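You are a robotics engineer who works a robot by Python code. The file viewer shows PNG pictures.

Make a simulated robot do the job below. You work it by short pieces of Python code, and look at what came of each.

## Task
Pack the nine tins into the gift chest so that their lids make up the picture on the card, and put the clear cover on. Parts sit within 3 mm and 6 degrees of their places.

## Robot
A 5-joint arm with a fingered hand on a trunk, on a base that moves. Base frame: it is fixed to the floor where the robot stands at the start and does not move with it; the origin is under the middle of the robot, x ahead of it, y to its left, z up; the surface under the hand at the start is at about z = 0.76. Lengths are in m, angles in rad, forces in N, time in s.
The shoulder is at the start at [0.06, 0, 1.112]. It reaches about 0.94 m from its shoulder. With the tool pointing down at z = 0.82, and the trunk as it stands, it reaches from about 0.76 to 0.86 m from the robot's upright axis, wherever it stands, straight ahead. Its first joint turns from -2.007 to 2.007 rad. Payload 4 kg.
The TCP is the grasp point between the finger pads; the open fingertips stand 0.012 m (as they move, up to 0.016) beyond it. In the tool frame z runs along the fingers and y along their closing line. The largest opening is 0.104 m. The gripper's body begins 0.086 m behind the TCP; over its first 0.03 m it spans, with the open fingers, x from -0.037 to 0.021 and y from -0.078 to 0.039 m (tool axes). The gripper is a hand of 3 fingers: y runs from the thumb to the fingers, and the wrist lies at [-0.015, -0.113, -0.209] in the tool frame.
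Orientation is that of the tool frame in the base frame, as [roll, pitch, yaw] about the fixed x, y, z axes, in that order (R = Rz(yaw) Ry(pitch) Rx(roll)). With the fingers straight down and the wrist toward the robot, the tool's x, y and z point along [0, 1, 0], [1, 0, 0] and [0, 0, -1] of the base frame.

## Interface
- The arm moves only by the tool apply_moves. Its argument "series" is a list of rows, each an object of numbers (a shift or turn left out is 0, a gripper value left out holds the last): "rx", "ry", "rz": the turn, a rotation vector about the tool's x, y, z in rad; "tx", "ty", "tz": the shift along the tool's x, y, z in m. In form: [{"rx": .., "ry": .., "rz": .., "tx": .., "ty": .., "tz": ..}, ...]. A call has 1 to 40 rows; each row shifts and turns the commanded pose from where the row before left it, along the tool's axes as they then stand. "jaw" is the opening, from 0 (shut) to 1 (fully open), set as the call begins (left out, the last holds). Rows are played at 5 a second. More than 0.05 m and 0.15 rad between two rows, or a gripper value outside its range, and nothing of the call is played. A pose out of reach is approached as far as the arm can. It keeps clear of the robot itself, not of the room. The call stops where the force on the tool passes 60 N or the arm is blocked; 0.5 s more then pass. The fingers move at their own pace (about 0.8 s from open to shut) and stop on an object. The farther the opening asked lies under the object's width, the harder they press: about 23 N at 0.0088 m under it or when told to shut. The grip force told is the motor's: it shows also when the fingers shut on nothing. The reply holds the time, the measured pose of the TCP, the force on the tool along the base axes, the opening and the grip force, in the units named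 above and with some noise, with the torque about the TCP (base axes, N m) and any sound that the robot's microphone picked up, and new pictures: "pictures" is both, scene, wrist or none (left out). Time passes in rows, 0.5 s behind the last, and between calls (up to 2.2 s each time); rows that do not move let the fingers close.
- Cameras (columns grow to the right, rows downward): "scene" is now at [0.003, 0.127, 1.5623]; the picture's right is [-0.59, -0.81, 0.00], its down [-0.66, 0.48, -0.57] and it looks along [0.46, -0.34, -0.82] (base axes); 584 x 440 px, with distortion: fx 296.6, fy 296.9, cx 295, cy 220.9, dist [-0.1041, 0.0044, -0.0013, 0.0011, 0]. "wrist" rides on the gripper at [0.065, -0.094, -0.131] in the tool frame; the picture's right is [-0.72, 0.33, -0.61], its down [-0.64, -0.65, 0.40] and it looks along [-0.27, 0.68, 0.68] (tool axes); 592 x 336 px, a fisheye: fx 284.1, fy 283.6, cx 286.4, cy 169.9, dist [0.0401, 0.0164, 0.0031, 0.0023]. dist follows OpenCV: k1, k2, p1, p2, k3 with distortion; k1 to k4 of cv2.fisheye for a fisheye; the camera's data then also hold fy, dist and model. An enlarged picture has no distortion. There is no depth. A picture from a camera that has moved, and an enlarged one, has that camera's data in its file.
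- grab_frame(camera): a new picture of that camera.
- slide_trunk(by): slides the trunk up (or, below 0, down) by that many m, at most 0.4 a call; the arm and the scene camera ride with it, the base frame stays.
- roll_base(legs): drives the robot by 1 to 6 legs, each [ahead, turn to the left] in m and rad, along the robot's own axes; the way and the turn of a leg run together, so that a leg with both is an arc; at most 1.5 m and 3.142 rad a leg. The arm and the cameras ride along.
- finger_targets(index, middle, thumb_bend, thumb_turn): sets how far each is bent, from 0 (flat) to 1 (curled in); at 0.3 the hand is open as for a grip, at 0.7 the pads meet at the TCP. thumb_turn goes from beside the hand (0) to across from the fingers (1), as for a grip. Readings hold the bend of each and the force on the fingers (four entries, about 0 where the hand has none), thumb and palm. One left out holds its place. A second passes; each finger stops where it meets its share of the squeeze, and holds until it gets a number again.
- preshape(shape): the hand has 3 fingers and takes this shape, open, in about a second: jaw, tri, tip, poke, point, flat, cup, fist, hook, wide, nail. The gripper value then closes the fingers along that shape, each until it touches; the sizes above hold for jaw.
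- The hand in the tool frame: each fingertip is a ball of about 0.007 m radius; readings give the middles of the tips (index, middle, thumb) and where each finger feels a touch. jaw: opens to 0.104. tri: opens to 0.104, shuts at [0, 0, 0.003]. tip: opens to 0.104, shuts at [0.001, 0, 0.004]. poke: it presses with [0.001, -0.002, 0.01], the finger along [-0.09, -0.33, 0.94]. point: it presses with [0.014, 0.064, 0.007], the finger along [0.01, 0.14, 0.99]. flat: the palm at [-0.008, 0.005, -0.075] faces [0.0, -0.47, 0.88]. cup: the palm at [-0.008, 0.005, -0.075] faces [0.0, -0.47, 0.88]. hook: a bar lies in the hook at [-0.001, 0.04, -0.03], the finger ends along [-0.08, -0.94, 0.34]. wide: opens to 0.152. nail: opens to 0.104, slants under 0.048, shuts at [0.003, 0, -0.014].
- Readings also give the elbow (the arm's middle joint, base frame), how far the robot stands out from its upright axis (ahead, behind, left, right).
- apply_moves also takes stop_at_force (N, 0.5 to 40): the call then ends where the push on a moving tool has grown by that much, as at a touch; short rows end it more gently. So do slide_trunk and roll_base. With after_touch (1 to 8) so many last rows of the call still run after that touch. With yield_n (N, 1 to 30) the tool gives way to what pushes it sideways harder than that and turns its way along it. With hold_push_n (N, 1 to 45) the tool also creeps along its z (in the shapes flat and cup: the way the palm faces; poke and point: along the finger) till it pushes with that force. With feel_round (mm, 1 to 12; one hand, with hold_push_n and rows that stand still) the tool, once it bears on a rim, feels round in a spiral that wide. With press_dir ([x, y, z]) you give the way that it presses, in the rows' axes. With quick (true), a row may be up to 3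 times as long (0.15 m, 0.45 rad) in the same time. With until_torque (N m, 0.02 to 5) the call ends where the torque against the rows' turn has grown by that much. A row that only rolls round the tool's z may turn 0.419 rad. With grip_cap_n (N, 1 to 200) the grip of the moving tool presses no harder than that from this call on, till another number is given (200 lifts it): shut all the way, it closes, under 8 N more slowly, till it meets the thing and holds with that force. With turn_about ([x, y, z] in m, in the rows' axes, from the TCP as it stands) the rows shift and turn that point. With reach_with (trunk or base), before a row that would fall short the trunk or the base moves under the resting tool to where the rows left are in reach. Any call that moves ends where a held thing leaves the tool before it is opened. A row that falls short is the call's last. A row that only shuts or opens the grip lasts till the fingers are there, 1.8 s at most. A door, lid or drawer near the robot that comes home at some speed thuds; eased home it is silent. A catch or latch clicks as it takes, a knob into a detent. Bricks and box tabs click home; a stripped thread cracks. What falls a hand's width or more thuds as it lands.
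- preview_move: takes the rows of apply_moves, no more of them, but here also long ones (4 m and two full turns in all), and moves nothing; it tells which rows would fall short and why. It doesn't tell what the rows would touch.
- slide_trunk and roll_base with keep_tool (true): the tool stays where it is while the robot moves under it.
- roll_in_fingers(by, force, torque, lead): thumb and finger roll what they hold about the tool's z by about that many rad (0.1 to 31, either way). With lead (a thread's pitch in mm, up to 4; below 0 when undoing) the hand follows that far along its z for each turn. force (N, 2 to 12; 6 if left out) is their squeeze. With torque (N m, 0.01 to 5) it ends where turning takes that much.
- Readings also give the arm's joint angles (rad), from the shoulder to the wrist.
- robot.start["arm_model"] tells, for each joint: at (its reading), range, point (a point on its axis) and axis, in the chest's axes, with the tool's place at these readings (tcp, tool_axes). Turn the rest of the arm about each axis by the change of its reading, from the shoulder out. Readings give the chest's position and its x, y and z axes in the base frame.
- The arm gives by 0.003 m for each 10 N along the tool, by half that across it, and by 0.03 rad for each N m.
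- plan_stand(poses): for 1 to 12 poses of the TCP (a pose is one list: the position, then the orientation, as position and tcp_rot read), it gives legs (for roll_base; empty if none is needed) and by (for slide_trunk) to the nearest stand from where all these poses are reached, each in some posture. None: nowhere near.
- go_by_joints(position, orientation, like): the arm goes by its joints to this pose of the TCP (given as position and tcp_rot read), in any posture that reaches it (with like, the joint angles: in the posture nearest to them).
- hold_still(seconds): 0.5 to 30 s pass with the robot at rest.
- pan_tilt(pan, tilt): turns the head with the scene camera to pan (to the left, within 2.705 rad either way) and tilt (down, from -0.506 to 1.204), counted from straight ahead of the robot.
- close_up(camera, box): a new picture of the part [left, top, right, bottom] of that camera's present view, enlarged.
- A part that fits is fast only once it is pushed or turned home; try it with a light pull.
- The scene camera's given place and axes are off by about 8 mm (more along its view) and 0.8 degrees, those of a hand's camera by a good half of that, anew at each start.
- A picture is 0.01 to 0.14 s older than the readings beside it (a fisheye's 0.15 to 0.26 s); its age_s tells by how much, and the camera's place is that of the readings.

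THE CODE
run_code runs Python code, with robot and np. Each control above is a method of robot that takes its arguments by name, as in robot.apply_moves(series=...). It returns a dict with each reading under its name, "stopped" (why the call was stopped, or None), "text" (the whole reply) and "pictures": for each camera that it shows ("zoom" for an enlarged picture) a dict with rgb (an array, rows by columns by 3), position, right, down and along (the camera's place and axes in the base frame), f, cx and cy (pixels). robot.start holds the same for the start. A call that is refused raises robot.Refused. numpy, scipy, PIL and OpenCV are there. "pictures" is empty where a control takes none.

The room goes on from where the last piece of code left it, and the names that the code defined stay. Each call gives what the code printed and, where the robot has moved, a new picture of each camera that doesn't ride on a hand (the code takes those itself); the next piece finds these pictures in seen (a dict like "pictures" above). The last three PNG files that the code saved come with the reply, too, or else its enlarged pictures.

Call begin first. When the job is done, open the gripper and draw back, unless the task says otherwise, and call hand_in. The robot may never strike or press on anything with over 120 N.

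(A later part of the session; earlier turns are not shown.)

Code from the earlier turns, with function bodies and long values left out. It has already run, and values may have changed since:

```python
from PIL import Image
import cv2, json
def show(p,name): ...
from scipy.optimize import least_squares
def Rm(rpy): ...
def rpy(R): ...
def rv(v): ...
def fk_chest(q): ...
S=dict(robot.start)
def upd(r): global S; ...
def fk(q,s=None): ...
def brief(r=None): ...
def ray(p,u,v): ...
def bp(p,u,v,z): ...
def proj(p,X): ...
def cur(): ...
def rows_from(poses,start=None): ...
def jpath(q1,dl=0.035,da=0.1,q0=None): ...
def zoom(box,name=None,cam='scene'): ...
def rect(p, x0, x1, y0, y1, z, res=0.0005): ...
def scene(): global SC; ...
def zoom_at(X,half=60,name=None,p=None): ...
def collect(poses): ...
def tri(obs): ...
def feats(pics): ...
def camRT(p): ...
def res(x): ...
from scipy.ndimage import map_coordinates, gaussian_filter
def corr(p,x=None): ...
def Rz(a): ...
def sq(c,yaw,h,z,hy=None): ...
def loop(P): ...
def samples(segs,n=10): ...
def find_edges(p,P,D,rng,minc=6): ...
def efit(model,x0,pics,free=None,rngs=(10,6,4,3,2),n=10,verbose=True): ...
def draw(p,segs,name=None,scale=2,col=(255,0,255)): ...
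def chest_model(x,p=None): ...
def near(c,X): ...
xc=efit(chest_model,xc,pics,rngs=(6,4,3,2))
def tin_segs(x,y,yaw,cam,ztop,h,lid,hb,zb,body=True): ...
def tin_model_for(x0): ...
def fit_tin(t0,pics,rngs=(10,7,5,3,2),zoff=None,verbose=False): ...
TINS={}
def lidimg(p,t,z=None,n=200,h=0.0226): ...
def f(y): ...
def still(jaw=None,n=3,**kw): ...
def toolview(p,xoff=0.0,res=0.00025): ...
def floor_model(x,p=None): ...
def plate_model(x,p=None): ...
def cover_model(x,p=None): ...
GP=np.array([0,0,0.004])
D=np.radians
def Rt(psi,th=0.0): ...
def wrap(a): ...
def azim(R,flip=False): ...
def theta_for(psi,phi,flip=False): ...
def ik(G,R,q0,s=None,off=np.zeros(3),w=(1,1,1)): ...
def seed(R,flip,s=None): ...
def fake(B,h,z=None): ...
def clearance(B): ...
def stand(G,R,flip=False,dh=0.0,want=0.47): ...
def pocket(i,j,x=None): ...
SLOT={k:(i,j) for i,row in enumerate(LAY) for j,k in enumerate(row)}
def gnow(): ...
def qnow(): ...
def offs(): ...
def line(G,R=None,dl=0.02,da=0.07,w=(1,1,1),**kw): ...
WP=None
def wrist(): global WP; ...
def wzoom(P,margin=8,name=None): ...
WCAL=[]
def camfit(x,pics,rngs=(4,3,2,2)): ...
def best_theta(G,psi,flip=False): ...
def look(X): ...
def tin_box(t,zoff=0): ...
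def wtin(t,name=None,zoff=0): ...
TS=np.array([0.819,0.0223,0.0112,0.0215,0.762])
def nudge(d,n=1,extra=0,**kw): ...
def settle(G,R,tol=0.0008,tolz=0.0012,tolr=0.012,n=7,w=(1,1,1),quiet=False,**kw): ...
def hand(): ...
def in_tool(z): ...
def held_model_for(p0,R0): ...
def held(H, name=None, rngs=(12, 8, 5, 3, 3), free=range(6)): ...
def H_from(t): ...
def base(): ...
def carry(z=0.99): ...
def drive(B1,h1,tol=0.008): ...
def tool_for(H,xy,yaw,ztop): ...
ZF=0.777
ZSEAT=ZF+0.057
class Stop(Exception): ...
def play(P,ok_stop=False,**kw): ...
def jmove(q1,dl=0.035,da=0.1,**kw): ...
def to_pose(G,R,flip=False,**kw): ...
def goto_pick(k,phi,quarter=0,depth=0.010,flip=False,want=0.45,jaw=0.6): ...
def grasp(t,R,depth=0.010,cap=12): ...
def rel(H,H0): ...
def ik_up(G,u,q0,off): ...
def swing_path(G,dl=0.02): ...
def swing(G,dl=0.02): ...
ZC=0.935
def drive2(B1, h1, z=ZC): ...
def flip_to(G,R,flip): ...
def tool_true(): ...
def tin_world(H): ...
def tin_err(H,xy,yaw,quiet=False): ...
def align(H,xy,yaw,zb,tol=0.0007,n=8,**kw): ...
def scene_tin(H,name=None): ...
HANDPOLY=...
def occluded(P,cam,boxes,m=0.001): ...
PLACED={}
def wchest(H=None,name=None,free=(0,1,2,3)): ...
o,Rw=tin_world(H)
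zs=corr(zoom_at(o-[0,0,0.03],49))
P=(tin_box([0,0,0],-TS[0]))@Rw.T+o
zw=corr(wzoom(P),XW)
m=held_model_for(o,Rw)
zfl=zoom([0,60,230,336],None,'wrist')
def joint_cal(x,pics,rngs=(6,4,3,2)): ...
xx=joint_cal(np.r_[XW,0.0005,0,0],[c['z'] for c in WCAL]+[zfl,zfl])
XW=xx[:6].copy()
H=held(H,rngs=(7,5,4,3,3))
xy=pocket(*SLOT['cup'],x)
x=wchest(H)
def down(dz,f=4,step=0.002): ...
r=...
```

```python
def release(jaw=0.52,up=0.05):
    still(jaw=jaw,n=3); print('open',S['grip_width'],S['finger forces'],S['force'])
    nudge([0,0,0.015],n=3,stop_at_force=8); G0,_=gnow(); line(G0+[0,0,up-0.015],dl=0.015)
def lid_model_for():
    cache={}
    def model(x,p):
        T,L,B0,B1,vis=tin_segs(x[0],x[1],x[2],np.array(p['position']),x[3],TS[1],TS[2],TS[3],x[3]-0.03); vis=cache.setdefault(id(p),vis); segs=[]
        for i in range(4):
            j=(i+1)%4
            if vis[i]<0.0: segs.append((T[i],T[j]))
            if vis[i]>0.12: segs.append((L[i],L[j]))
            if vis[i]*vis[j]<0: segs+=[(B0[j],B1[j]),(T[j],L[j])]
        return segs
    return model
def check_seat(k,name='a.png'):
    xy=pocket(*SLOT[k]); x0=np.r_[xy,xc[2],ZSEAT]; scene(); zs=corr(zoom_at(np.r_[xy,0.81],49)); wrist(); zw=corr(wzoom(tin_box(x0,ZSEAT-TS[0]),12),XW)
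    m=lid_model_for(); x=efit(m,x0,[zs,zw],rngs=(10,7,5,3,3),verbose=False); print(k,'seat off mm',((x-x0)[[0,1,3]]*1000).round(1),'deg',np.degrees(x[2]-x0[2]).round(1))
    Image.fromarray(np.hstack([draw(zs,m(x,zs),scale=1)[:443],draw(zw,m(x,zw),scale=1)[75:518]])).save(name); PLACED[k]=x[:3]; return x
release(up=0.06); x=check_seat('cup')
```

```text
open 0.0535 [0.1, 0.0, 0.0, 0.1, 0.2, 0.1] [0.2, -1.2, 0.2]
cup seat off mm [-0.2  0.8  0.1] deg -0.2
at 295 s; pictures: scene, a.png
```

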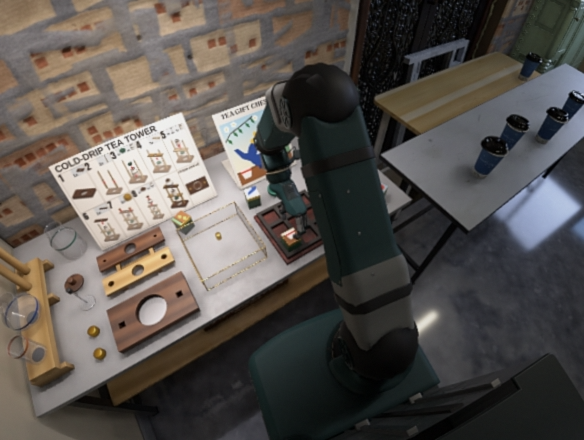

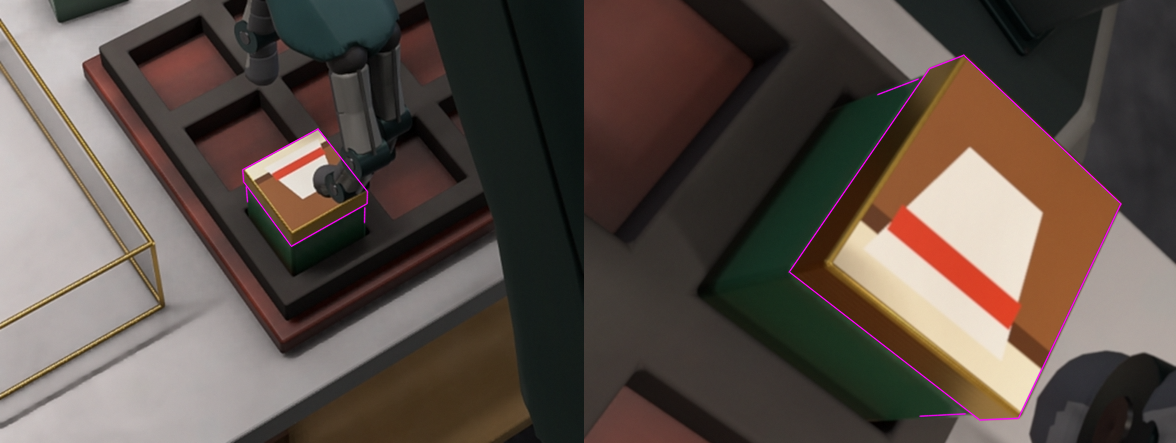

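```python
def hand_spheres(w):
    d=(w-0.0444)/2
    ch=[[(0,-0.030-d,0.004,.0072),(0,-0.037-d,-0.017,.0085),(0,-0.040-d*.8,-0.035,.008),(0,-0.042-d*.5,-0.052,.011)],
        [(0.009,0.029+d,0.004,.0072),(0.009,0.038+d,-0.011,.008),(0.009,0.041+d*.7,-0.036,.008)],
        [(-0.009,0.030+d,0.004,.0072),(-0.009,0.046+d,-0.005,.008),(-0.012,0.056+d*.7,-0.032,.008)]]
    out=[np.linspace(a,b,5) for c in ch for a,b in zip(c,c[1:])]; return np.vstack(out)
COV=[0.526,0.065,xc[2]]
def obstacles(skip=None):
    O={k:((v[0],v[1],v[2]),0.0225,TS[0]) for k,v in TINS.items() if k not in PLACED and k!=skip}
    O.update({k:(tuple(v),0.0225,ZSEAT) for k,v in PLACED.items() if k!=skip}); O['cover']=(tuple(COV),0.1015,0.828); O['chest']=(tuple(xc[:3]),0.0965,xc[3]); return O
def hand_clear(G,R,w,skip=None):
    Sx=hand_spheres(w); P=(Sx[:,:3]-GP)@R.T+G; out={}
    for k,(c,h,zt_) in obstacles(skip).items():
        l=(P-[c[0],c[1],0])@Rz(c[2]); d=np.linalg.norm(np.c_[np.maximum(abs(l[:,:2])-h,0),np.maximum(l[:,2]-zt_,0)],axis=1)-Sx[:,3]; out[k]=round(d.min()*1000,1)
    return sorted(out.items(),key=lambda kv:kv[1])[:2]
def is_flipped(): return abs(S['joint angles'][6])>1.57
def lift_clear(z=ZC):
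    G0,_=gnow()
    if G0[2]<z-0.005: line([G0[0],G0[1],z],dl=0.015)
def unflip():
    if not is_flipped(): return
    lift_clear(); G0,R0=gnow(); B,h=base(); phi=h-qnow()[0]; R=Rt(phi,0)
    G=np.r_[G0[:2],ZC]; Sx=B+0.06*np.array([np.cos(h),np.sin(h)]); d=np.linalg.norm(G[:2]-Sx)
    if d<0.46: G[:2]=Sx+(G[:2]-Sx)*0.46/d
    flip_to(G,R,False)
def goto_pick(k,phi,quarter=0,depth=0.011,flip=False,want=0.45,jaw=0.6):
    t=TINS[k]; psi=t[2]+quarter*np.pi/2; th=theta_for(psi,D(phi),flip); R=Rt(psi,th); G=np.r_[t[:2],TS[0]-depth]
    cl=hand_clear(G,R,jaw*0.104,k); print('psi',np.degrees(wrap(psi)).round(1),'theta',np.degrees(th).round(1),'clear',cl); assert cl[0][1]>1.5
    B1,h1=stand(G,R,flip,want=want); unflip(); B,h=base()
    if np.linalg.norm(B-B1)>0.01 or abs(wrap(h-h1))>0.05: drive2(B1,h1)
    th=best_theta(G,psi,flip); R=Rt(psi,th); look(G); still(jaw=jaw,n=1); lift_clear()
    flip_to(np.r_[G[:2],0.92],R,flip); line(G+[0,0,0.045],R); settle(G+[0,0,0.04],R,tol=0.0015,tolz=0.003)
    t2=wtin(t,'a.png'); assert np.linalg.norm((t2-t)[:2])<0.004; return (t+t2)/2,R
def grasp(t,R,depth=0.011,cap=12):
    G=np.r_[t[:2],TS[0]-depth]
    settle(G+[0,0,depth+0.012],R,tol=0.0012,tolz=0.003,quiet=True); line(G,R,dl=0.005,stop_at_force=6); settle(G,R,tol=0.001)
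    still(jaw=0.47,n=2); r=still(jaw=0.0,n=5,grip_cap_n=cap); hand(); print(r.get('touch'))
    p,Rr=tool_true(); H=(Rr.T@(np.r_[t[:2],TS[0]]-p),Rr.T@Rz(t[2])); H=held(H,free=[0,1,5],rngs=(10,7,5,3,3))
    nudge([0,0,0.008],n=3); still(n=5); H=held(H,'b.png',rngs=(6,4,3,3)); hand(); return H
t,R=goto_pick('foot',-17); H=grasp(t,R)
```

```text
psi 5.6 theta -18.3 clear [('branch', np.float64(14.7)), ('mount', np.float64(121.1))]
stand B [-0.0537 -0.2836] h -17.0 dW 0.525 q [-0.0002  0.9227  1.6158 -0.1071 -0.5016] err 0.0 [ 0.01 -0.    0.  ] clear [0.3544 0.3396 1.033 ]
flip to [ 0.0312  0.2648  2.313  -0.0818 -0.0357] err deg [-1.16  0.43 -0.84]
drove: err mm [1.8 2.2] deg -0.12 grip 0.0537
flip to [ 0.0039  0.6919  1.6561  0.0815 -0.5086] err deg [ 0.01 -0.    0.01]
at [ 0.624  -0.4952  0.8474] err mm [ 0.2  0.6 -0.6] rot deg [-0.01 -0.47  0.03] tries 2
fit [ 0.6226 -0.4962  0.0998  0.819   0.0223  0.0112  0.0215  0.762 ] n 69 of 80 med 0.63
moved mm [-1.1 -0.5] deg 0.13
at [ 0.6234 -0.4956  0.8077] err mm [ 0.2  0.5 -0.3] rot deg [0.22 0.11 0.07] tries 0
grip 0.0402 11.8 ff [5.5, 5.2, 0.0, 0.1, 10.6, 0.0] tips [[0.0092, 0.0275, 0.0043], [-0.0088, 0.0271, 0.0035], [0.0003, -0.0283, 0.003]] F [0.3, -0.3, 0.6]
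[[0.0094, 0.0224, 0.0036], [-0.0091, 0.0221, 0.0039], [-0.0001, -0.0236, 0.0029]]
held change mm [ 1.1 -1.1  0. ] deg [ 0.    0.   -0.04]
held change mm [0.  0.2 0.1] deg [-0.37  0.29  0.46]
grip 0.0402 12.3 ff [6.3, 5.3, 0.0, 0.0, 11.6, 0.0] tips [[0.0081, 0.0263, 0.0043], [-0.0088, 0.0271, 0.0035], [-0.0017, -0.028, 0.0028]] F [0.3, 0.2, -0.5]
at 361 s; pictures: scene, a.png, b.png
```

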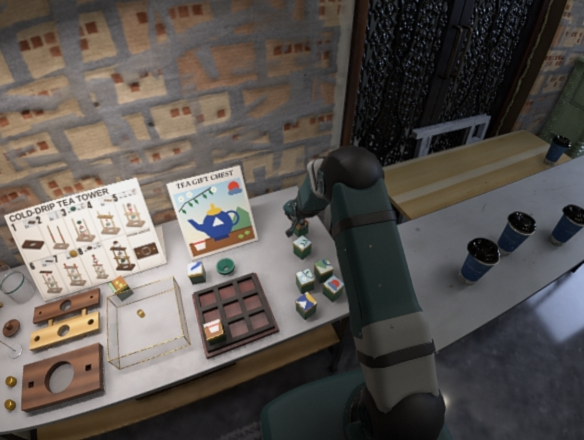

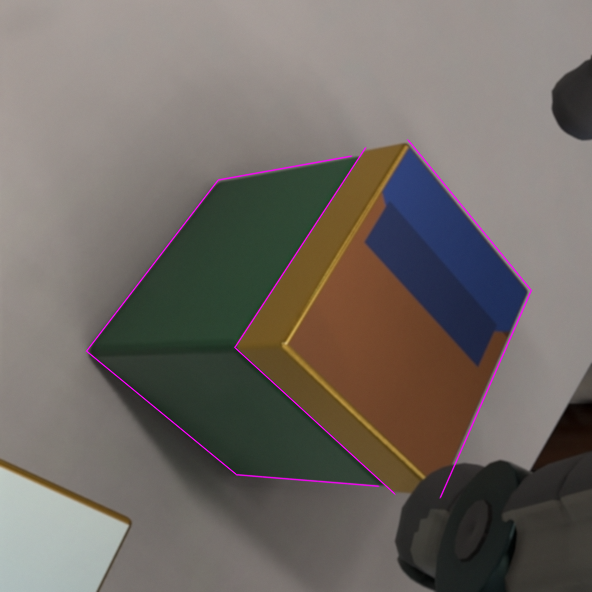

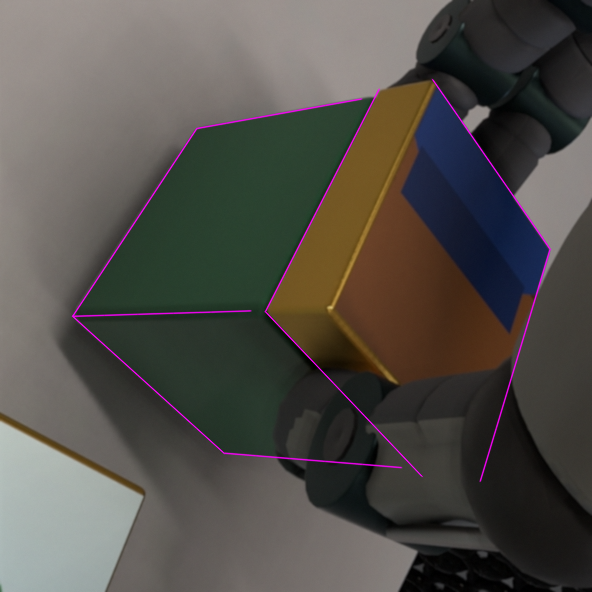

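```python
def goto_place(k,H,flip=False,want=0.46):
    xy=pocket(*SLOT[k]); Gp,Rp=tool_for(H,xy,xc[2],ZSEAT)
    print('clearance by height',[(dz,hand_clear(Gp+[0,0,dz/1000],Rp,0.046,k)[0]) for dz in (0,4,8,12)])
    B1,h1=stand(Gp,Rp,flip,want=want); drive2(B1,h1); look(np.r_[xy,0.8])
    u=np.array([np.cos(h1),np.sin(h1)]); B,h=base(); d=np.linalg.norm(Gp[:2]-B)-0.06; ex=max(0,0.46-d)
    swing(np.r_[Gp[:2]+u*ex,ZC]); flip_to(np.r_[Gp[:2]+u*ex*0.5,0.92],Rp,flip); H=held(H,'b.png',rngs=(6,4,3,3))
    Gp,Rp=tool_for(H,xy,xc[2],ZSEAT+0.057+0.008); line(Gp,Rp,dl=0.012); settle(Gp,Rp,tol=0.002,tolz=0.003,quiet=True)
    x=wchest(H); assert np.abs((x-xc)[[0,1,3]]).max()<0.004; xy=pocket(*SLOT[k],x); align(H,xy,xc[2],ZSEAT+0.006,tol=0.0015)
    r=nudge([0,0,-(ZSEAT+0.006-x[3]-0.006)],n=10,stop_at_force=4); assert not r['stopped'],r['stopped']
    x=wchest(H,'a.png'); assert np.abs((x-xc)[[0,1,3]]).max()<0.004; xy=pocket(*SLOT[k],x); align(H,xy,xc[2],x[3]+0.004,stop_at_force=4)
    return H,xy
def insert(k,H,xy,gap=0.0):
    b,e=tin_err(H,xy,xc[2],True); r=down(b[2]-0.788); b,e=tin_err(H,xy,xc[2])
    if r['stopped']: raise Stop('rim?')
    if gap>0:
        if b[2]-ZF-gap>0.0008: r=down(b[2]-ZF-gap,f=3)
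    else: r=down(b[2]-ZF+0.005)
    b,e=tin_err(H,xy,xc[2]); hand(); assert b[2]<0.789
H,xy=goto_place('foot',H)
```

```text
clearance by height [(0, ('chest', np.float64(17.8))), (4, ('cup', np.float64(21.1))), (8, ('cup', np.float64(21.4))), (12, ('cup', np.float64(21.7)))]
stand B [-0.1751  0.1604] h -29.2 dW 0.46 q [-0.0002  0.7759  1.8899 -0.2359 -0.5003] err 0.0 [ 0.01 -0.    0.  ] clear [0.5236 0.7996 0.6049]
drove: err mm [-1.6 -0.3] deg 0.15 grip 0.0391
flip to [ 0.004   0.5545  1.91   -0.0347 -0.5004] err deg [-0.  0. -0.]
held change mm [ 0.8 -0.4 -0.2] deg [-0.17  0.16 -0.86]
wrist sees chest off by mm/mrad [ 1.6  0.2  0.4 -0.8] n 206 med 0.23
tin bottom off mm [-0.1 -0.5] z 0.8389 rot deg [-0.48 -0.12 -0.68] F [-0.1, -0.8, -0.9]
wrist sees chest off by mm/mrad [ 1.7 -0.2  1.  -0.5] n 170 med 0.24
tin bottom off mm [-0.3  0.2] z 0.7967 rot deg [-0.36  0.08 -0.59] F [0.0, 0.0, 0.0]
at 425 s; pictures: scene, b.png, a.png
```

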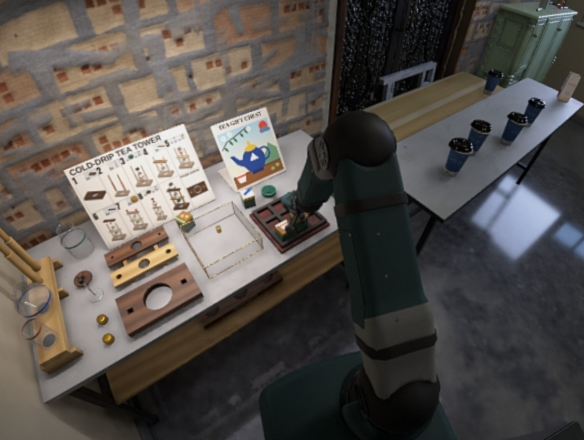

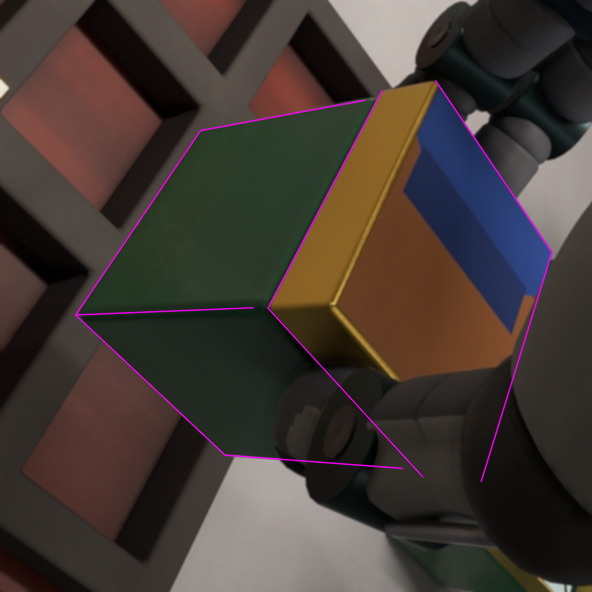

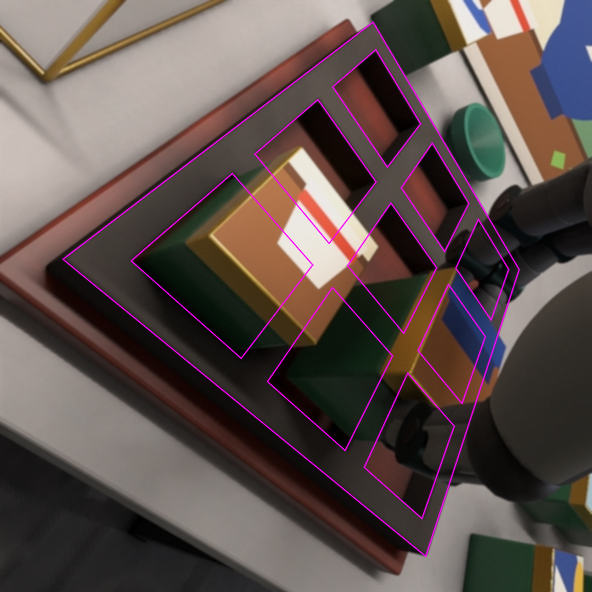

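```python
insert('foot',H,xy); release(up=0.06); x=check_seat('foot','c.png')
t,R=goto_pick('center',-62); H=grasp(t,R)
```

```text
tin bottom off mm [ 1.2 -0.3] z 0.7886 rot deg [-0.43 -0.06 -0.54] F [-0.3, 0.4, -1.2]
   stopped in row 9: the force on the tool changed by as much as was asked; the commanded pose now lies on the row's line, as far along as the tool got
tin bottom off mm [ 0.4 -0.9] z 0.7777 rot deg [-0.46 -0.15 -0.57] F [-0.7, -0.3, 1.4]
grip 0.0384 12.0 ff [5.0, 5.2, 0.0, 0.0, 11.0, 0.0] tips [[0.0089, 0.0261, 0.0039], [-0.0087, 0.0256, 0.0047], [0.0008, -0.0264, 0.0028]] F [-0.7, -0.3, 1.4]
open 0.0535 [0.0, 0.1, 0.1, 0.0, 0.0, 0.1] [-0.3, -0.2, -0.4]
foot seat off mm [2.4 0.4 3.1] deg 0.3
psi -81.5 theta 15.5 clear [('sun', np.float64(13.2)), ('flowers', np.float64(29.8))]
stand B [0.006  0.2247] h -62.0 dW 0.485 q [-0.0002  0.8671  1.7769 -0.195   0.4312] err 0.0 [ 0.   -0.01  0.01] clear [0.3506 0.8321 0.5211]
drove: err mm [-0.   0.4] deg -0.06 grip 0.0535
flip to [0.0004 0.6173 1.8173 0.0147 0.4304] err deg [ 0.   -0.01  0.01]
at [ 0.3493 -0.358   0.8489] err mm [-0.2  0.1  0.9] rot deg [-0.41 -0.1   0.09] tries 1
fit [ 0.3496 -0.3589 -1.4349  0.819   0.0223  0.0112  0.0215  0.762 ] n 36 of 60 med 1.42
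moved mm [ 0.2 -0.9] deg -0.72
at [ 0.3497 -0.3583  0.8082] err mm [0.1 0.2 0.2] rot deg [ 0.16 -0.13 -0.22] tries 0
grip 0.039 12.1 ff [6.2, 5.8, 0.0, 0.0, 12.2, 0.0] tips [[0.0091, 0.0261, 0.0046], [-0.008, 0.0276, 0.0037], [0.0001, -0.0278, 0.0034]] F [-0.1, 0.1, 0.0]
[[0.0077, 0.0221, 0.0032], [-0.0093, 0.0211, 0.0033], [-0.0006, -0.0233, 0.0025]]
held change mm [ 1.7 -1.2  0. ] deg [0.   0.   1.11]
held change mm [-0.6  3.8  0.7] deg [-4.1   0.05 -3.31]
grip 0.039 12.3 ff [6.2, 5.8, 0.0, 0.1, 12.2, 0.1] tips [[0.0091, 0.0261, 0.0046], [-0.008, 0.0276, 0.0037], [0.0001, -0.0278, 0.0034]] F [0.4, 0.0, -0.5]
at 477 s; pictures: scene, c.png, a.png, b.png
```

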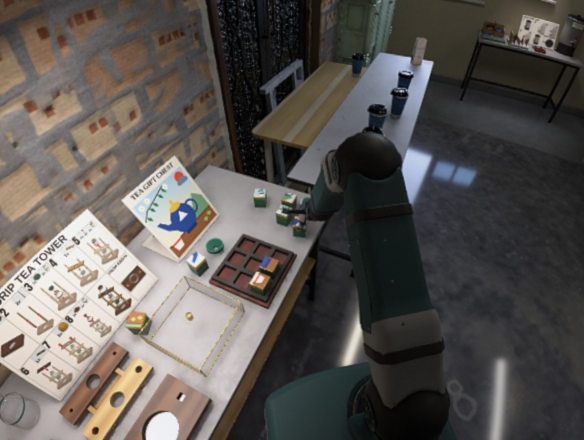

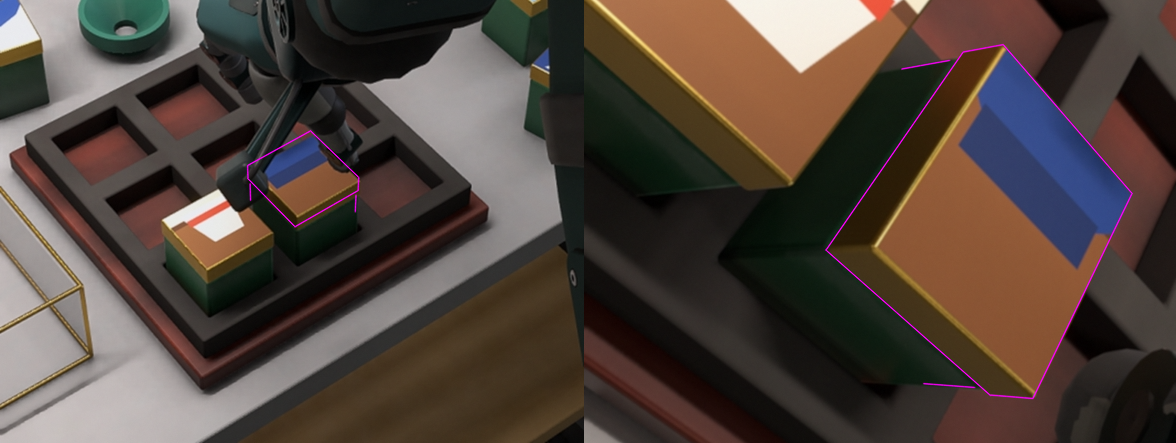

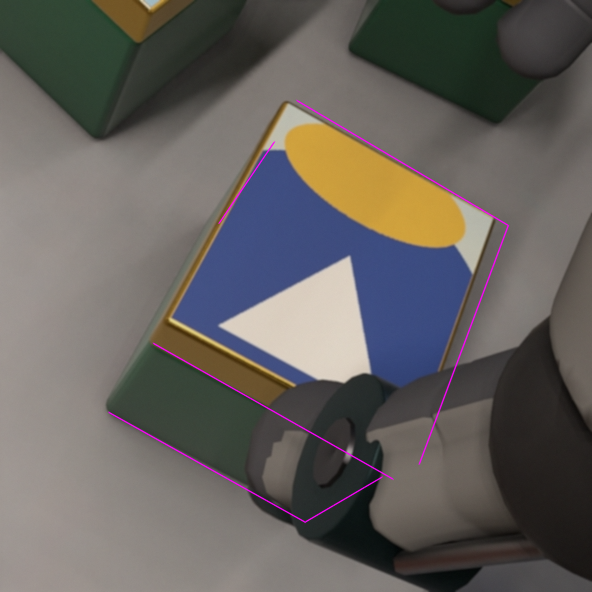

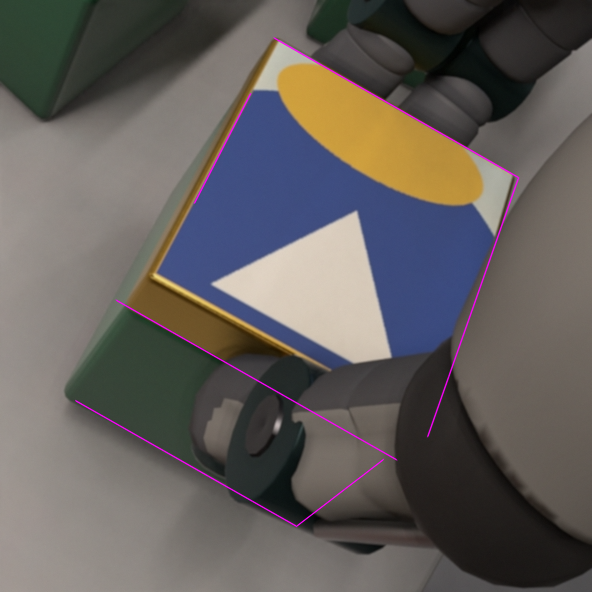

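```python
THUMB=np.array([(240,262),(252,255),(296,255),(316,210),(345,180),(600,170),(600,345),(305,345),(302,318),(243,300)],np.int32)
def box_segs(cam,lidonly=False):
    T,L,B0,B1,vis=tin_segs(0,0,0,cam,0,TS[1],TS[2],TS[3],-0.057); Ti=sq((0,0),0,0.0216,0); Bv=sq((0,0),0,0.0212,-0.057); Bw=sq((0,0),0,0.0212,-0.015); segs=[]
    if lidonly: Bv=sq((0,0),0,0.0212,-0.036)
    for i in range(4):
        j=(i+1)%4
        if vis[i]<0.0: segs.append((T[i],T[j]))
        if vis[i]>0.03 and not lidonly: segs.append((B0[i],B0[j]))
        if vis[i]>0.1: segs.append((L[i],L[j]))
        if vis[i]>0.0: segs.append((Ti[i],Ti[j]))
        if vis[i]*vis[j]<0: segs.append((Bv[j],Bw[j]))
    return segs
def fit6(o,Rw,views,sig=(0.001,0.001,0.001,0.02,0.02,0.02),rngs=(9,6,4,3,3),lidonly=False,boxes=(),name=None):
    # views: (picture, fisheye picture for the hand mask or None, pixel sigma)
    x=np.zeros(6); V=[]
    for z,w,sp in views:
        segs=box_segs(Rw.T@(z['position']-o),lidonly); P,Dd=samples(segs,14); vis=~occluded(P@Rw.T+o,z['position'],boxes)
        if w is not None: vis&=np.array([cv2.pointPolygonTest(THUMB,(float(u),float(v)),False)<0 for u,v in proj(w,P@Rw.T+o)])
        V.append((z,P,Dd,vis,sp,segs))
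    tf=lambda x,P:P@(Rw@rv(x[3:])).T+o+Rw@x[:3]
    for rng in rngs:
        obs=[find_edges(z,tf(x,P),Dd@(Rw@rv(x[3:])).T,rng if sp>1 else max(2,rng/2),minc=4) for z,P,Dd,vis,sp,_ in V]
        def f(x):
            out=[]
            for (z,P,Dd,vis,sp,_),(e,n,ok) in zip(V,obs):
                r=((proj(z,tf(x,P))-e)*n).sum(1)[ok&vis]/sp; out.append(np.sign(r)*np.sqrt(np.log1p(r*r))*0.5)
            return np.r_[np.concatenate(out),x/sig]
        x=least_squares(f,x,x_scale=sig).x
    if name:
        ims=[draw(z,[(tf(x,a),tf(x,b)) for a,b in segs],scale=1) for z,P,Dd,vis,sp,segs in V]; hh=max(i.shape[0] for i in ims)
        Image.fromarray(np.hstack([np.pad(i,((0,hh-i.shape[0]),(0,0),(0,0))) for i in ims])).save(name)
    return o+Rw@x[:3],Rw@rv(x[3:]),x
def held(H,name=None,rngs=(8,6,4,3,3),free=None,sig=(0.001,0.001,0.001,0.02,0.02,0.02)):
    wrist(); p0,R0=H; P=(tin_box([0,0,0],-TS[0]))@R0.T+p0; w=in_tool(WP); uv=proj(w,P); a=uv.min(0)-8; b=uv.max(0)+8
    z=in_tool(zoom([max(a[0],0),max(a[1],0),min(b[0],592),min(b[1],336)],None,'wrist'))
    if free is not None: sig=(0.002,0.002,0.0005,0.005,0.005,0.03)
    o,Rw,x=fit6(p0,R0,[(z,w,2.5)],sig=sig,rngs=rngs,name=name); print('held change mm',(x[:3]*1000).round(1),'deg',np.degrees(x[3:]).round(2))
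    return o,Rw
p,Rr=tool_true(); G0,_=gnow(); H=(Rr.T@(np.r_[t[:2],TS[0]+G0[2]-0.8082]-p),Rr.T@Rz(t[2])); H=held(H,rngs=(12,8,6,4,3)); H=held(H,'b.png'); print(H[0])
def seats(keys,name='c.png',extra=()):
    ims=[]
    for k in keys:
        xy=pocket(*SLOT[k]); scene(); zs=corr(zoom_at(np.r_[xy,0.81],49)); boxes=[(np.r_[pocket(*SLOT[j]),ZSEAT],Rz(xc[2])) for j in PLACED if j!=k]
        o,Rw,x=fit6(np.r_[xy,ZSEAT],Rz(xc[2]),[(zs,None,0.7)]+list(extra),sig=(0.002,0.002,0.002,0.03,0.03,0.04),lidonly=True,boxes=boxes,name=name); ims.append(np.array(Image.open(name)))
        print(k,'seat mm',(x[:3]*1000).round(1),'deg',np.degrees(x[3:]).round(1))
    Image.fromarray(np.hstack(ims)).save(name)
seats(['cup','foot'])
```

```text
held change mm [-0.2  0.3 -0.1] deg [-0.03  0.56 -0.04]
held change mm [ 0.   0.2 -0.1] deg [-0.16  0.05 -0.12]
[ 0.0007  0.0002 -0.0068]
cup seat mm [-0.7  0.6 -0.1] deg [-0.4 -0.4  0.2]
foot seat mm [0.2 1.2 1.1] deg [-0.7 -0.1 -0. ]
at 477 s; pictures: b.png, c.png
```

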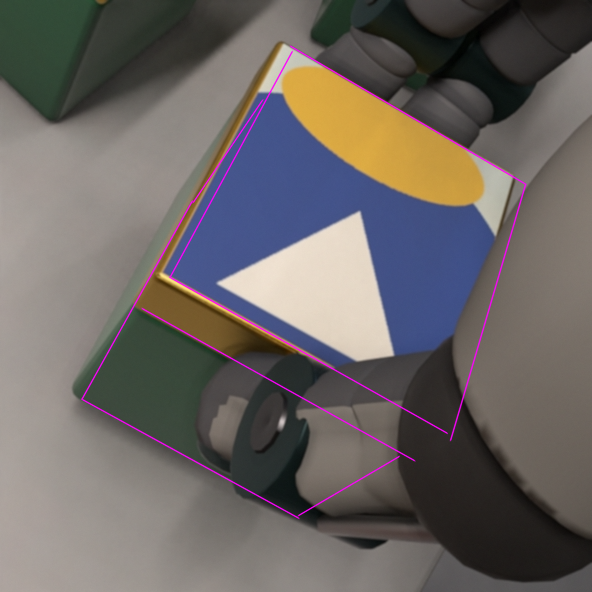

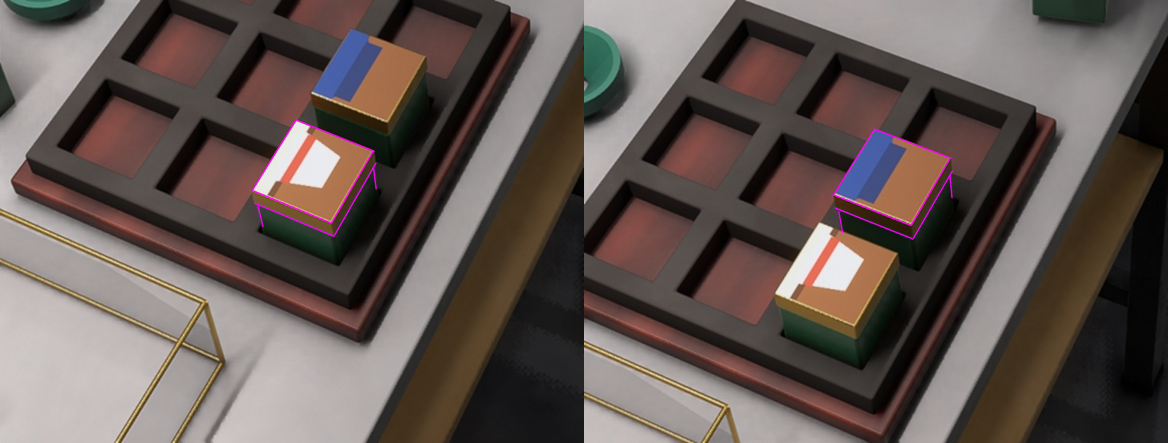

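```python
def coarse(o,Rw,z,w,span=0.003,lidonly=False,boxes=()):
    segs=box_segs(Rw.T@(z['position']-o),lidonly); P,Dd=samples(segs,10); Pw=P@Rw.T+o; vis=~occluded(Pw,z['position'],boxes)
    if w is not None: vis&=np.array([cv2.pointPolygonTest(THUMB,(float(u),float(v)),False)<0 for u,v in proj(w,Pw)])
    Pw=Pw[vis]; Dw=(Dd@Rw.T)[vis]; g=gaussian_filter(np.sqrt(z['rgb'].astype(np.float32))*16,(1.5,1.5,0))
    uv=proj(z,Pw); t_=proj(z,Pw+Dw*0.001)-uv; t_/=np.linalg.norm(t_,axis=1)[:,None]; n=np.c_[-t_[:,1],t_[:,0]]; best=(-1,None)
    sm=lambda Q:np.stack([map_coordinates(g[...,c],[Q[:,1],Q[:,0]],order=1,mode='nearest') for c in range(3)],-1)
    for a in np.arange(-span,span+1e-6,0.0003):
        for b in np.arange(-span,span+1e-6,0.0003):
            uv=proj(z,Pw+Rw@[a,b,0]); sc=np.minimum(np.linalg.norm(sm(uv+2*n)-sm(uv-2*n),axis=1),35).mean()*(1-0.05*(a*a+b*b)/span**2)
            if sc>best[0]: best=(sc,np.array([a,b,0]))
    return o+Rw@best[1]
def held(H,name=None,rngs=(8,6,4,3,3),free=None,sig=(0.001,0.001,0.0007,0.02,0.02,0.02)):
    wrist(); p0,R0=H; P=(tin_box([0,0,0],-TS[0]))@R0.T+p0; w=in_tool(WP); uv=proj(w,P); a=uv.min(0)-8; b=uv.max(0)+8
    z=in_tool(zoom([max(a[0],0),max(a[1],0),min(b[0],592),min(b[1],336)],None,'wrist'))
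    if free is not None: sig=(0.002,0.002,0.0005,0.005,0.005,0.03)
    o,Rw,x=fit6(coarse(p0,R0,z,w),R0,[(z,w,2.5)],sig=sig,rngs=rngs,name=name); print('held change mm',(R0.T@(o-p0)*1000).round(1),'deg',np.degrees(x[3:]).round(2))
    return o,Rw
def wtin(t,name=None,zoff=0):
    wrist(); z=corr(wzoom(tin_box(t,zoff),14),XW); w=corr(WP,XW); o=np.r_[t[:2],TS[0]]
    o,Rw,x=fit6(coarse(o,Rz(t[2]),z,w,0.004),Rz(t[2]),[(z,w,2.5)],sig=(0.002,0.002,0.0003,0.002,0.002,0.04),name=name); t2=np.r_[o[:2],t[2]+x[5]]
    print('moved mm',((t2-t)[:2]*1000).round(1),'deg',np.degrees(t2[2]-t[2]).round(2)); return t2
H=held(H); H=held(H,'b.png'); print(H[0]); o,Rw=tin_world(H); print(o,np.degrees(rpy(Rw)))
```

```text
held change mm [ 0.   1.2 -0. ] deg [-1.16  0.04 -0.36]
held change mm [ 0.1  0.1 -0. ] deg [-0.71  0.04  0.22]
[ 0.002   0.0004 -0.0063]
[ 0.3514 -0.3582  0.8268] [ -2.0675   0.6908 -82.1549]
at 477 s; pictures: b.png
```

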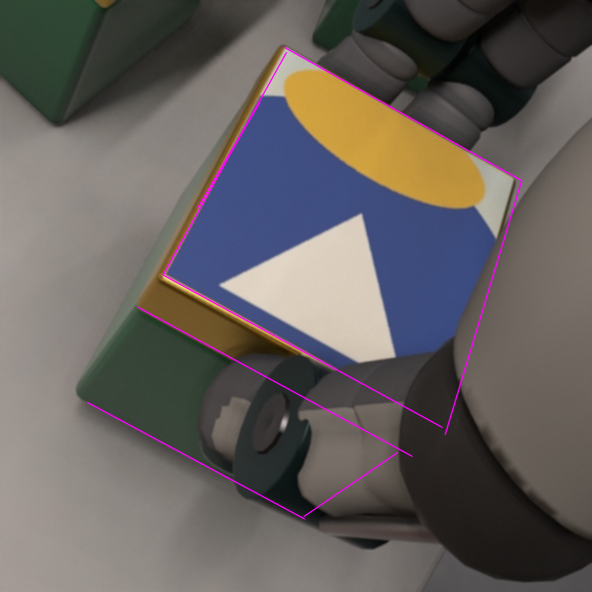

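```python
def box_segs(cam,lidonly=False):
    T,L,B0,B1,vis=tin_segs(0,0,0,cam,0,TS[1],TS[2],TS[3],-0.057); Ti=sq((0,0),0,0.0216,0); Bv=sq((0,0),0,0.0212,-0.057); Bw=sq((0,0),0,0.0212,-0.015); segs=[]
    if lidonly: Bv=sq((0,0),0,0.0212,-0.036)
    for i in range(4):
        j=(i+1)%4
        if vis[i]<0.0: segs.append((T[i],T[j]))
        if vis[i]>0.015 and not lidonly: segs.append((B0[i],B0[j]))
        if vis[i]>0.1: segs.append((L[i],L[j]))
        if vis[i]>0.0: segs.append((Ti[i],Ti[j]))
        if vis[i]*vis[j]<0 and min(abs(vis[i]),abs(vis[j]))>0.08: segs.append((Bv[j],Bw[j]))
    return segs
_held=held
def held(H,name=None,rngs=(8,6,4,3,3),free=None,sig=(0.001,0.001,0.0005,0.005,0.007,0.015)): return _held(H,name,rngs,free,sig)
p,Rr=tool_true(); H=(H[0],Rr.T@Rz(t[2])); H=held(H,'b.png'); print(H[0]); o,Rw=tin_world(H); print(o,np.degrees(rpy(Rw)))
scene(); zs=corr(zoom_at(o-[0,0,0.03],49)); draw(zs,[(o+Rw@a,o+Rw@b) for a,b in box_segs(Rw.T@(zs['position']-o))],'a.png');
```

```text
held change mm [-0.5  0.   0.1] deg [-0.02  0.1   0.37]
[ 0.0021 -0.0001 -0.0064]
[ 0.3514 -0.3578  0.8269] [ -0.0238   0.0983 -81.4837]
at 477 s; pictures: b.png, a.png
```

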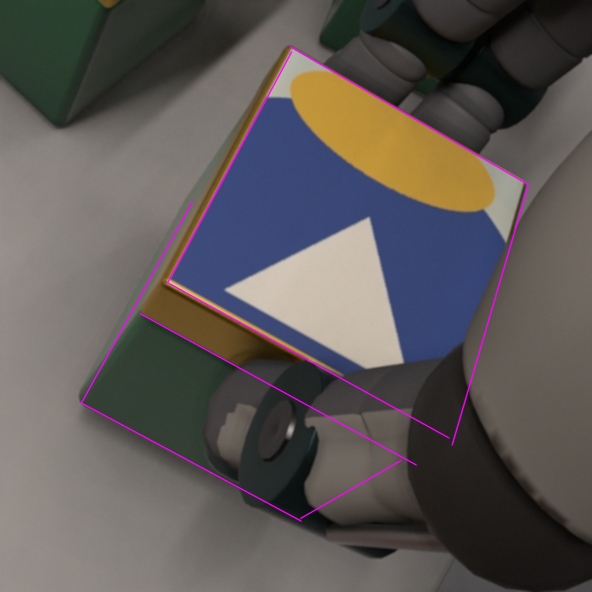

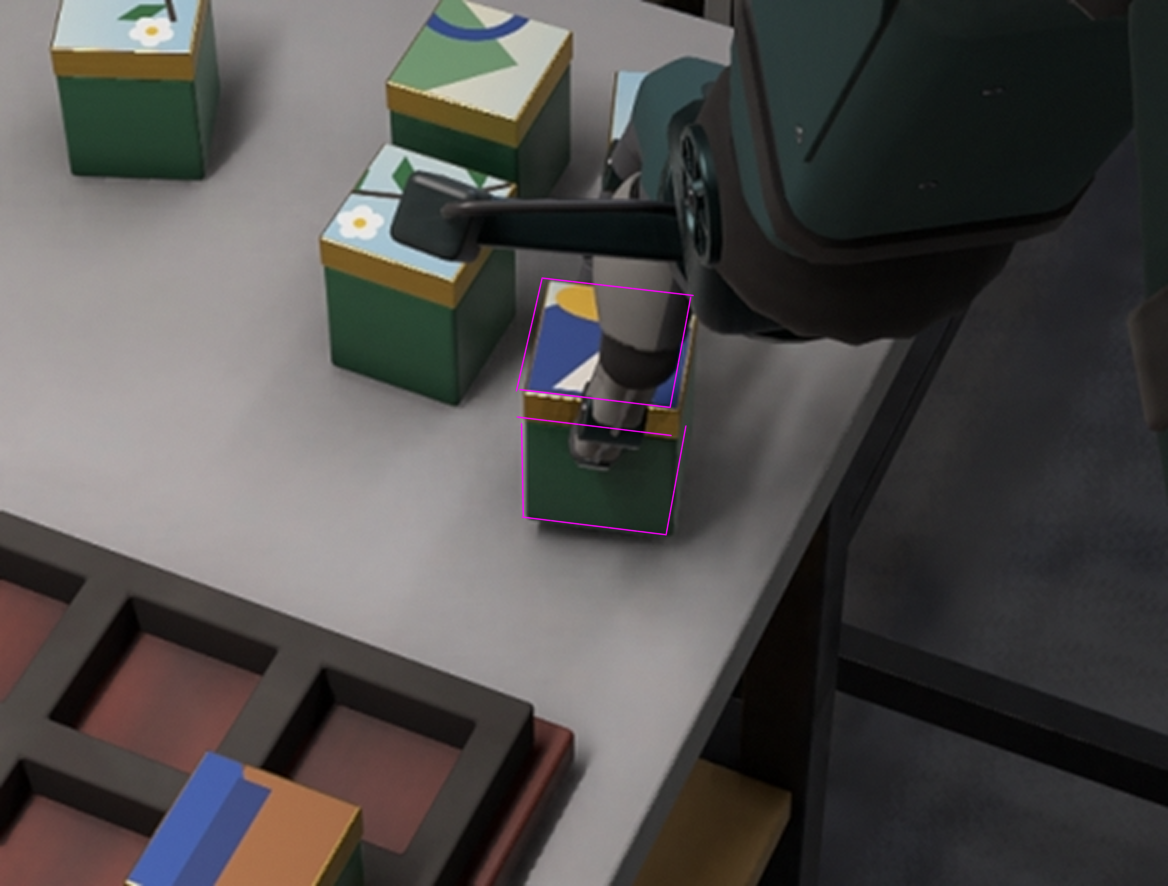

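```python
H,xy=goto_place('center',H)
```

```text
clearance by height [(0, ('foot', np.float64(-5.9))), (4, ('foot', np.float64(-3.8))), (8, ('foot', np.float64(-3.0))), (12, ('foot', np.float64(-1.5)))]
stand B [-0.1812 -0.3415] h 12.9 dW 0.46 q [-0.0002  0.786   1.8869 -0.221   0.4374] err 0.0 [0.01 0.   0.01] clear [0.4747 0.3533 1.1044]
drove: err mm [0.6 0.6] deg -0.1 grip 0.0375
flip to [ 0.0016  0.5628  1.9193 -0.0303  0.4354] err deg [-0.06 -0.01 -0.05]
held change mm [0.4 1.  0.1] deg [0.05 0.3  0.2 ]
wrist sees chest off by mm/mrad [ 0.4 -0.7  1.6 -1.2] n 141 med 0.24
tin bottom off mm [ 0.7 -0.8] z 0.8411 rot deg [-0.04  0.08  0.17] F [-0.5, 0.1, 0.9]
wrist sees chest off by mm/mrad [ 1.9 -0.1  1.3 -1.6] n 125 med 0.27
tin bottom off mm [0.  0.1] z 0.7969 rot deg [-0.12  0.15  0.12] F [1.3, -0.3, -0.4]
at 537 s; pictures: scene, b.png, a.png
```

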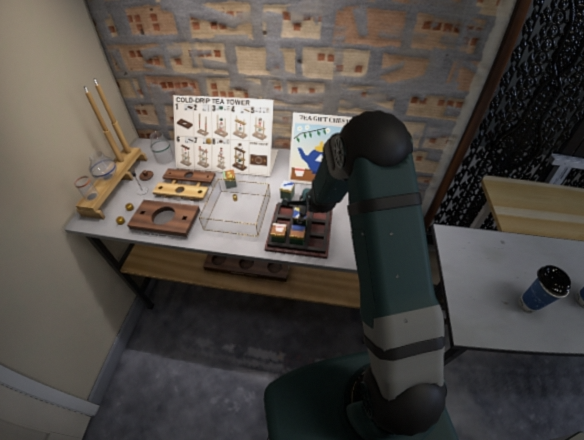

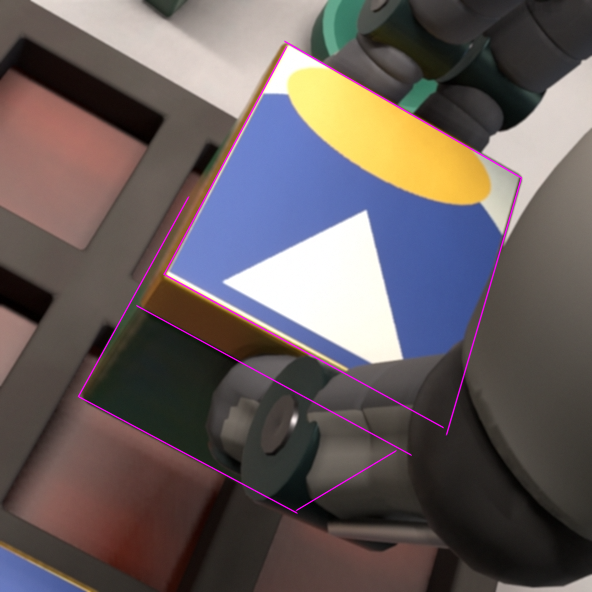

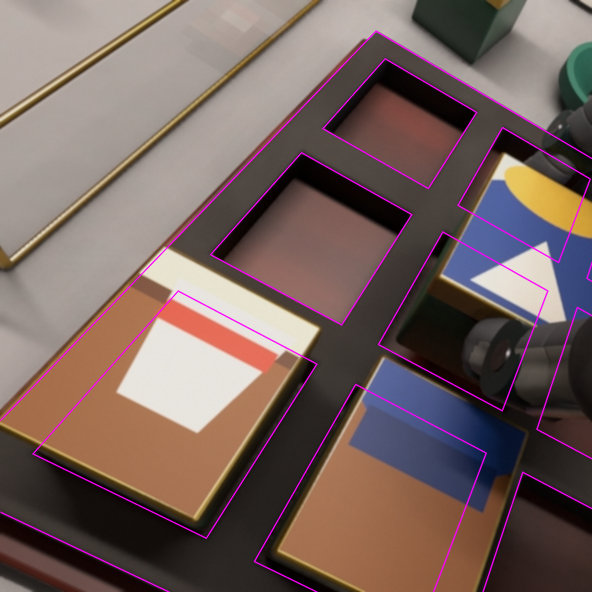

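```python
insert('center',H,xy,gap=0.009)
r=still(jaw=0.455,n=4); print(r['text']); wrist(); zoom([120,150,340,336],'a.png','wrist');
```

```text
tin bottom off mm [-0.2  0. ] z 0.7891 rot deg [-0.15  0.23  0.13] F [-2.4, -0.5, 0.0]
tin bottom off mm [ 1.4 -0.1] z 0.7854 rot deg [-0.04  0.19  0.16] F [-1.2, 0.2, -0.8]
grip 0.0382 12.0 ff [5.8, 4.2, 0.0, 0.0, 11.4, 0.0] tips [[0.0088, 0.0263, 0.005], [-0.0096, 0.0259, 0.0037], [-0.0002, -0.0279, 0.0034]] F [-1.2, 0.2, -0.8]
time_s: 540.7
position: [0.4481, -0.1697, 0.8348]
tcp_rot: [-3.141, -0.27, 1.453]
force: [0.0, 0.1, -0.2]
mean force: [-0.03, -0.02, -0.24]
torque: [0.0, 0.03, -0.01]
grip_width: 0.0466
gripper_force: 0.1
shape: tri
bend: [0.52, 0.52, 0.53, 1.0]
finger forces: [0.1, 0.0, 0.0, 0.0, 0.3, 0.0]
fingertips: [[0.0084, 0.0302, 0.0033], [-0.0086, 0.0307, 0.0041], [-0.0005, -0.0323, 0.0024]]
touch: [-, -, [-0.0014, -0.041, 0.0014]]
joint angles: [0.003, 0.77, 0.0, 1.888, 0.0, -0.208, 0.431]
elbow: [0.1334, -0.2722, 1.3259]
joints allow a turn about the tool's z of: [0.0, 0.0]
trunk travel left (down, up): [-0.625, 0.365]
robot x, y, heading: [-0.1779, -0.3398, 0.227]
stands out: [0.709, 0.286, 0.326, 0.326]
chest position: [-0.1806, -0.3409, 1.1114]
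chest axes: [[0.9749, 0.2227, -0.0001], [-0.2227, 0.9749, -0.0001], [0.0, 0.0001, 1.0]]
head pan, tilt: [-0.183, 0.857]
at 541 s; pictures: scene, a.png
```

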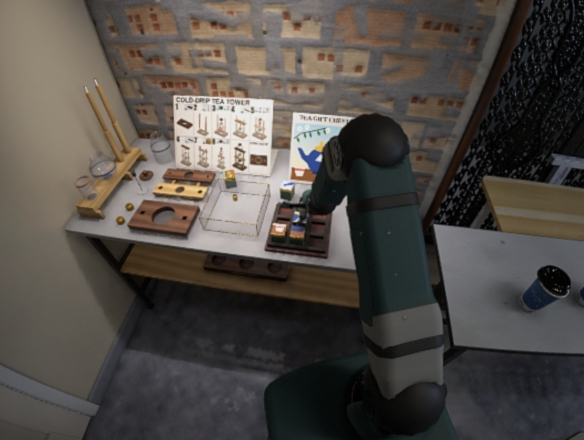

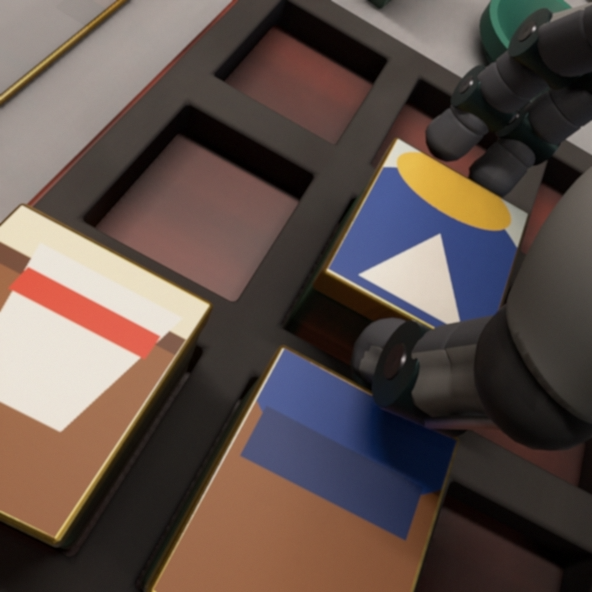

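```python
def rise(up=0.06):
    nudge([0,0,0.015],n=5,stop_at_force=8); G0,_=gnow(); line(G0+[0,0,up-0.015],dl=0.015)
def seats(keys,name='c.png',usew=True):
    ims=[]; scene(); wrist(); w=corr(WP,XW)
    for k in keys:
        xy=pocket(*SLOT[k]); zs=corr(zoom_at(np.r_[xy,0.81],49)); boxes=[(np.r_[pocket(*SLOT[j]),ZSEAT],Rz(xc[2])) for j in PLACED if j!=k]; V=[(zs,None,0.7)]; o=np.r_[xy,ZSEAT]
        uv=proj(w,tin_box(np.r_[xy,xc[2]],ZSEAT-TS[0]))
        if usew and uv.min()>0 and uv[:,1].max()<350:
            zw=corr(wzoom(tin_box(np.r_[xy,xc[2]],ZSEAT-TS[0]),12),XW); V.append((zw,w,4.0)); o=coarse(o,Rz(xc[2]),zw,w,lidonly=True,boxes=boxes)
        o,Rw,x=fit6(o,Rz(xc[2]),V,sig=(0.002,0.002,0.002,0.03,0.03,0.04),lidonly=True,boxes=boxes,name=name); ims.append(np.array(Image.open(name)))
        print(k,'seat mm',((o-np.r_[xy,ZSEAT])*1000).round(1),'deg',np.degrees(x[3:]).round(1)); PLACED[k]=np.r_[xy,xc[2]]
    ww=max(i.shape[1] for i in ims); Image.fromarray(np.vstack([np.pad(i,((0,0),(0,ww-i.shape[1]),(0,0))) for i in ims])).save(name)
rise(); seats(['center'])
def grasp(t,R,depth=0.011,cap=12):
    G=np.r_[t[:2],TS[0]-depth]
    settle(G+[0,0,depth+0.012],R,tol=0.0012,tolz=0.003,quiet=True); line(G,R,dl=0.005,stop_at_force=6); settle(G,R,tol=0.001)
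    still(jaw=0.47,n=2); r=still(jaw=0.0,n=5,grip_cap_n=cap); hand(); print(r.get('touch'))
    p,Rr=tool_true(); H=(Rr.T@(np.r_[t[:2],TS[0]]-p),Rr.T@Rz(t[2])); H=held(H,free=[0,1,5],rngs=(10,7,5,3,3))
    nudge([0,0,0.008],n=3); still(n=5); H=held(H,'b.png'); hand(); print('H',H[0]); return H
t,R=goto_pick('sun',-63); H=grasp(t,R)
```

```text
center seat mm [ 1.7 -0.2 -0.9] deg [ 0.  -0.3  0.4]
psi -77.7 theta 11.4 clear [('mount', np.float64(21.7)), ('flowers', np.float64(41.8))]
stand B [0.0007 0.1838] h -63.0 dW 0.55 q [-0.0002  0.9769  1.5011 -0.0079  0.3225] err 0.0 [ 0.   -0.01  0.  ] clear [0.3514 0.7916 0.5623]
drove: err mm [-0.4  4.6] deg 0.1 grip 0.0477
flip to [0.0024 0.7657 1.5222 0.1823 0.3218] err deg [-0.    0.01 -0.  ]
at [ 0.3568 -0.4594  0.8483] err mm [-0.7 -1.1  0.3] rot deg [-0.25 -0.06  0.04] tries 2
moved mm [ 1.6 -0.7] deg 0.55
at [ 0.3582 -0.4585  0.8082] err mm [-0.2  0.1  0.2] rot deg [-0.14 -0.32 -0.3 ] tries 0
grip 0.04 12.3 ff [5.2, 5.4, 0.0, 0.0, 10.4, 0.0] tips [[0.0081, 0.0273, 0.004], [-0.0087, 0.0274, 0.0043], [-0.0002, -0.0283, 0.0033]] F [0.6, -0.9, 0.2]
[[0.0078, 0.0218, 0.0039], [-0.0093, 0.0217, 0.0048], [-0.0002, -0.0224, 0.0027]]
held change mm [0.5 0.6 0.2] deg [0.27 0.15 0.66]
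held change mm [-0.4  0.   0.1] deg [0.31 0.15 0.14]
grip 0.0401 12.0 ff [5.2, 5.3, 0.0, 0.1, 10.4, 0.1] tips [[0.0081, 0.0273, 0.004], [-0.0087, 0.0274, 0.0043], [-0.0002, -0.0283, 0.0033]] F [0.3, -0.5, 0.1]
H [ 0.002  -0.0001 -0.006 ]
at 608 s; pictures: scene, c.png, a.png, b.png
```

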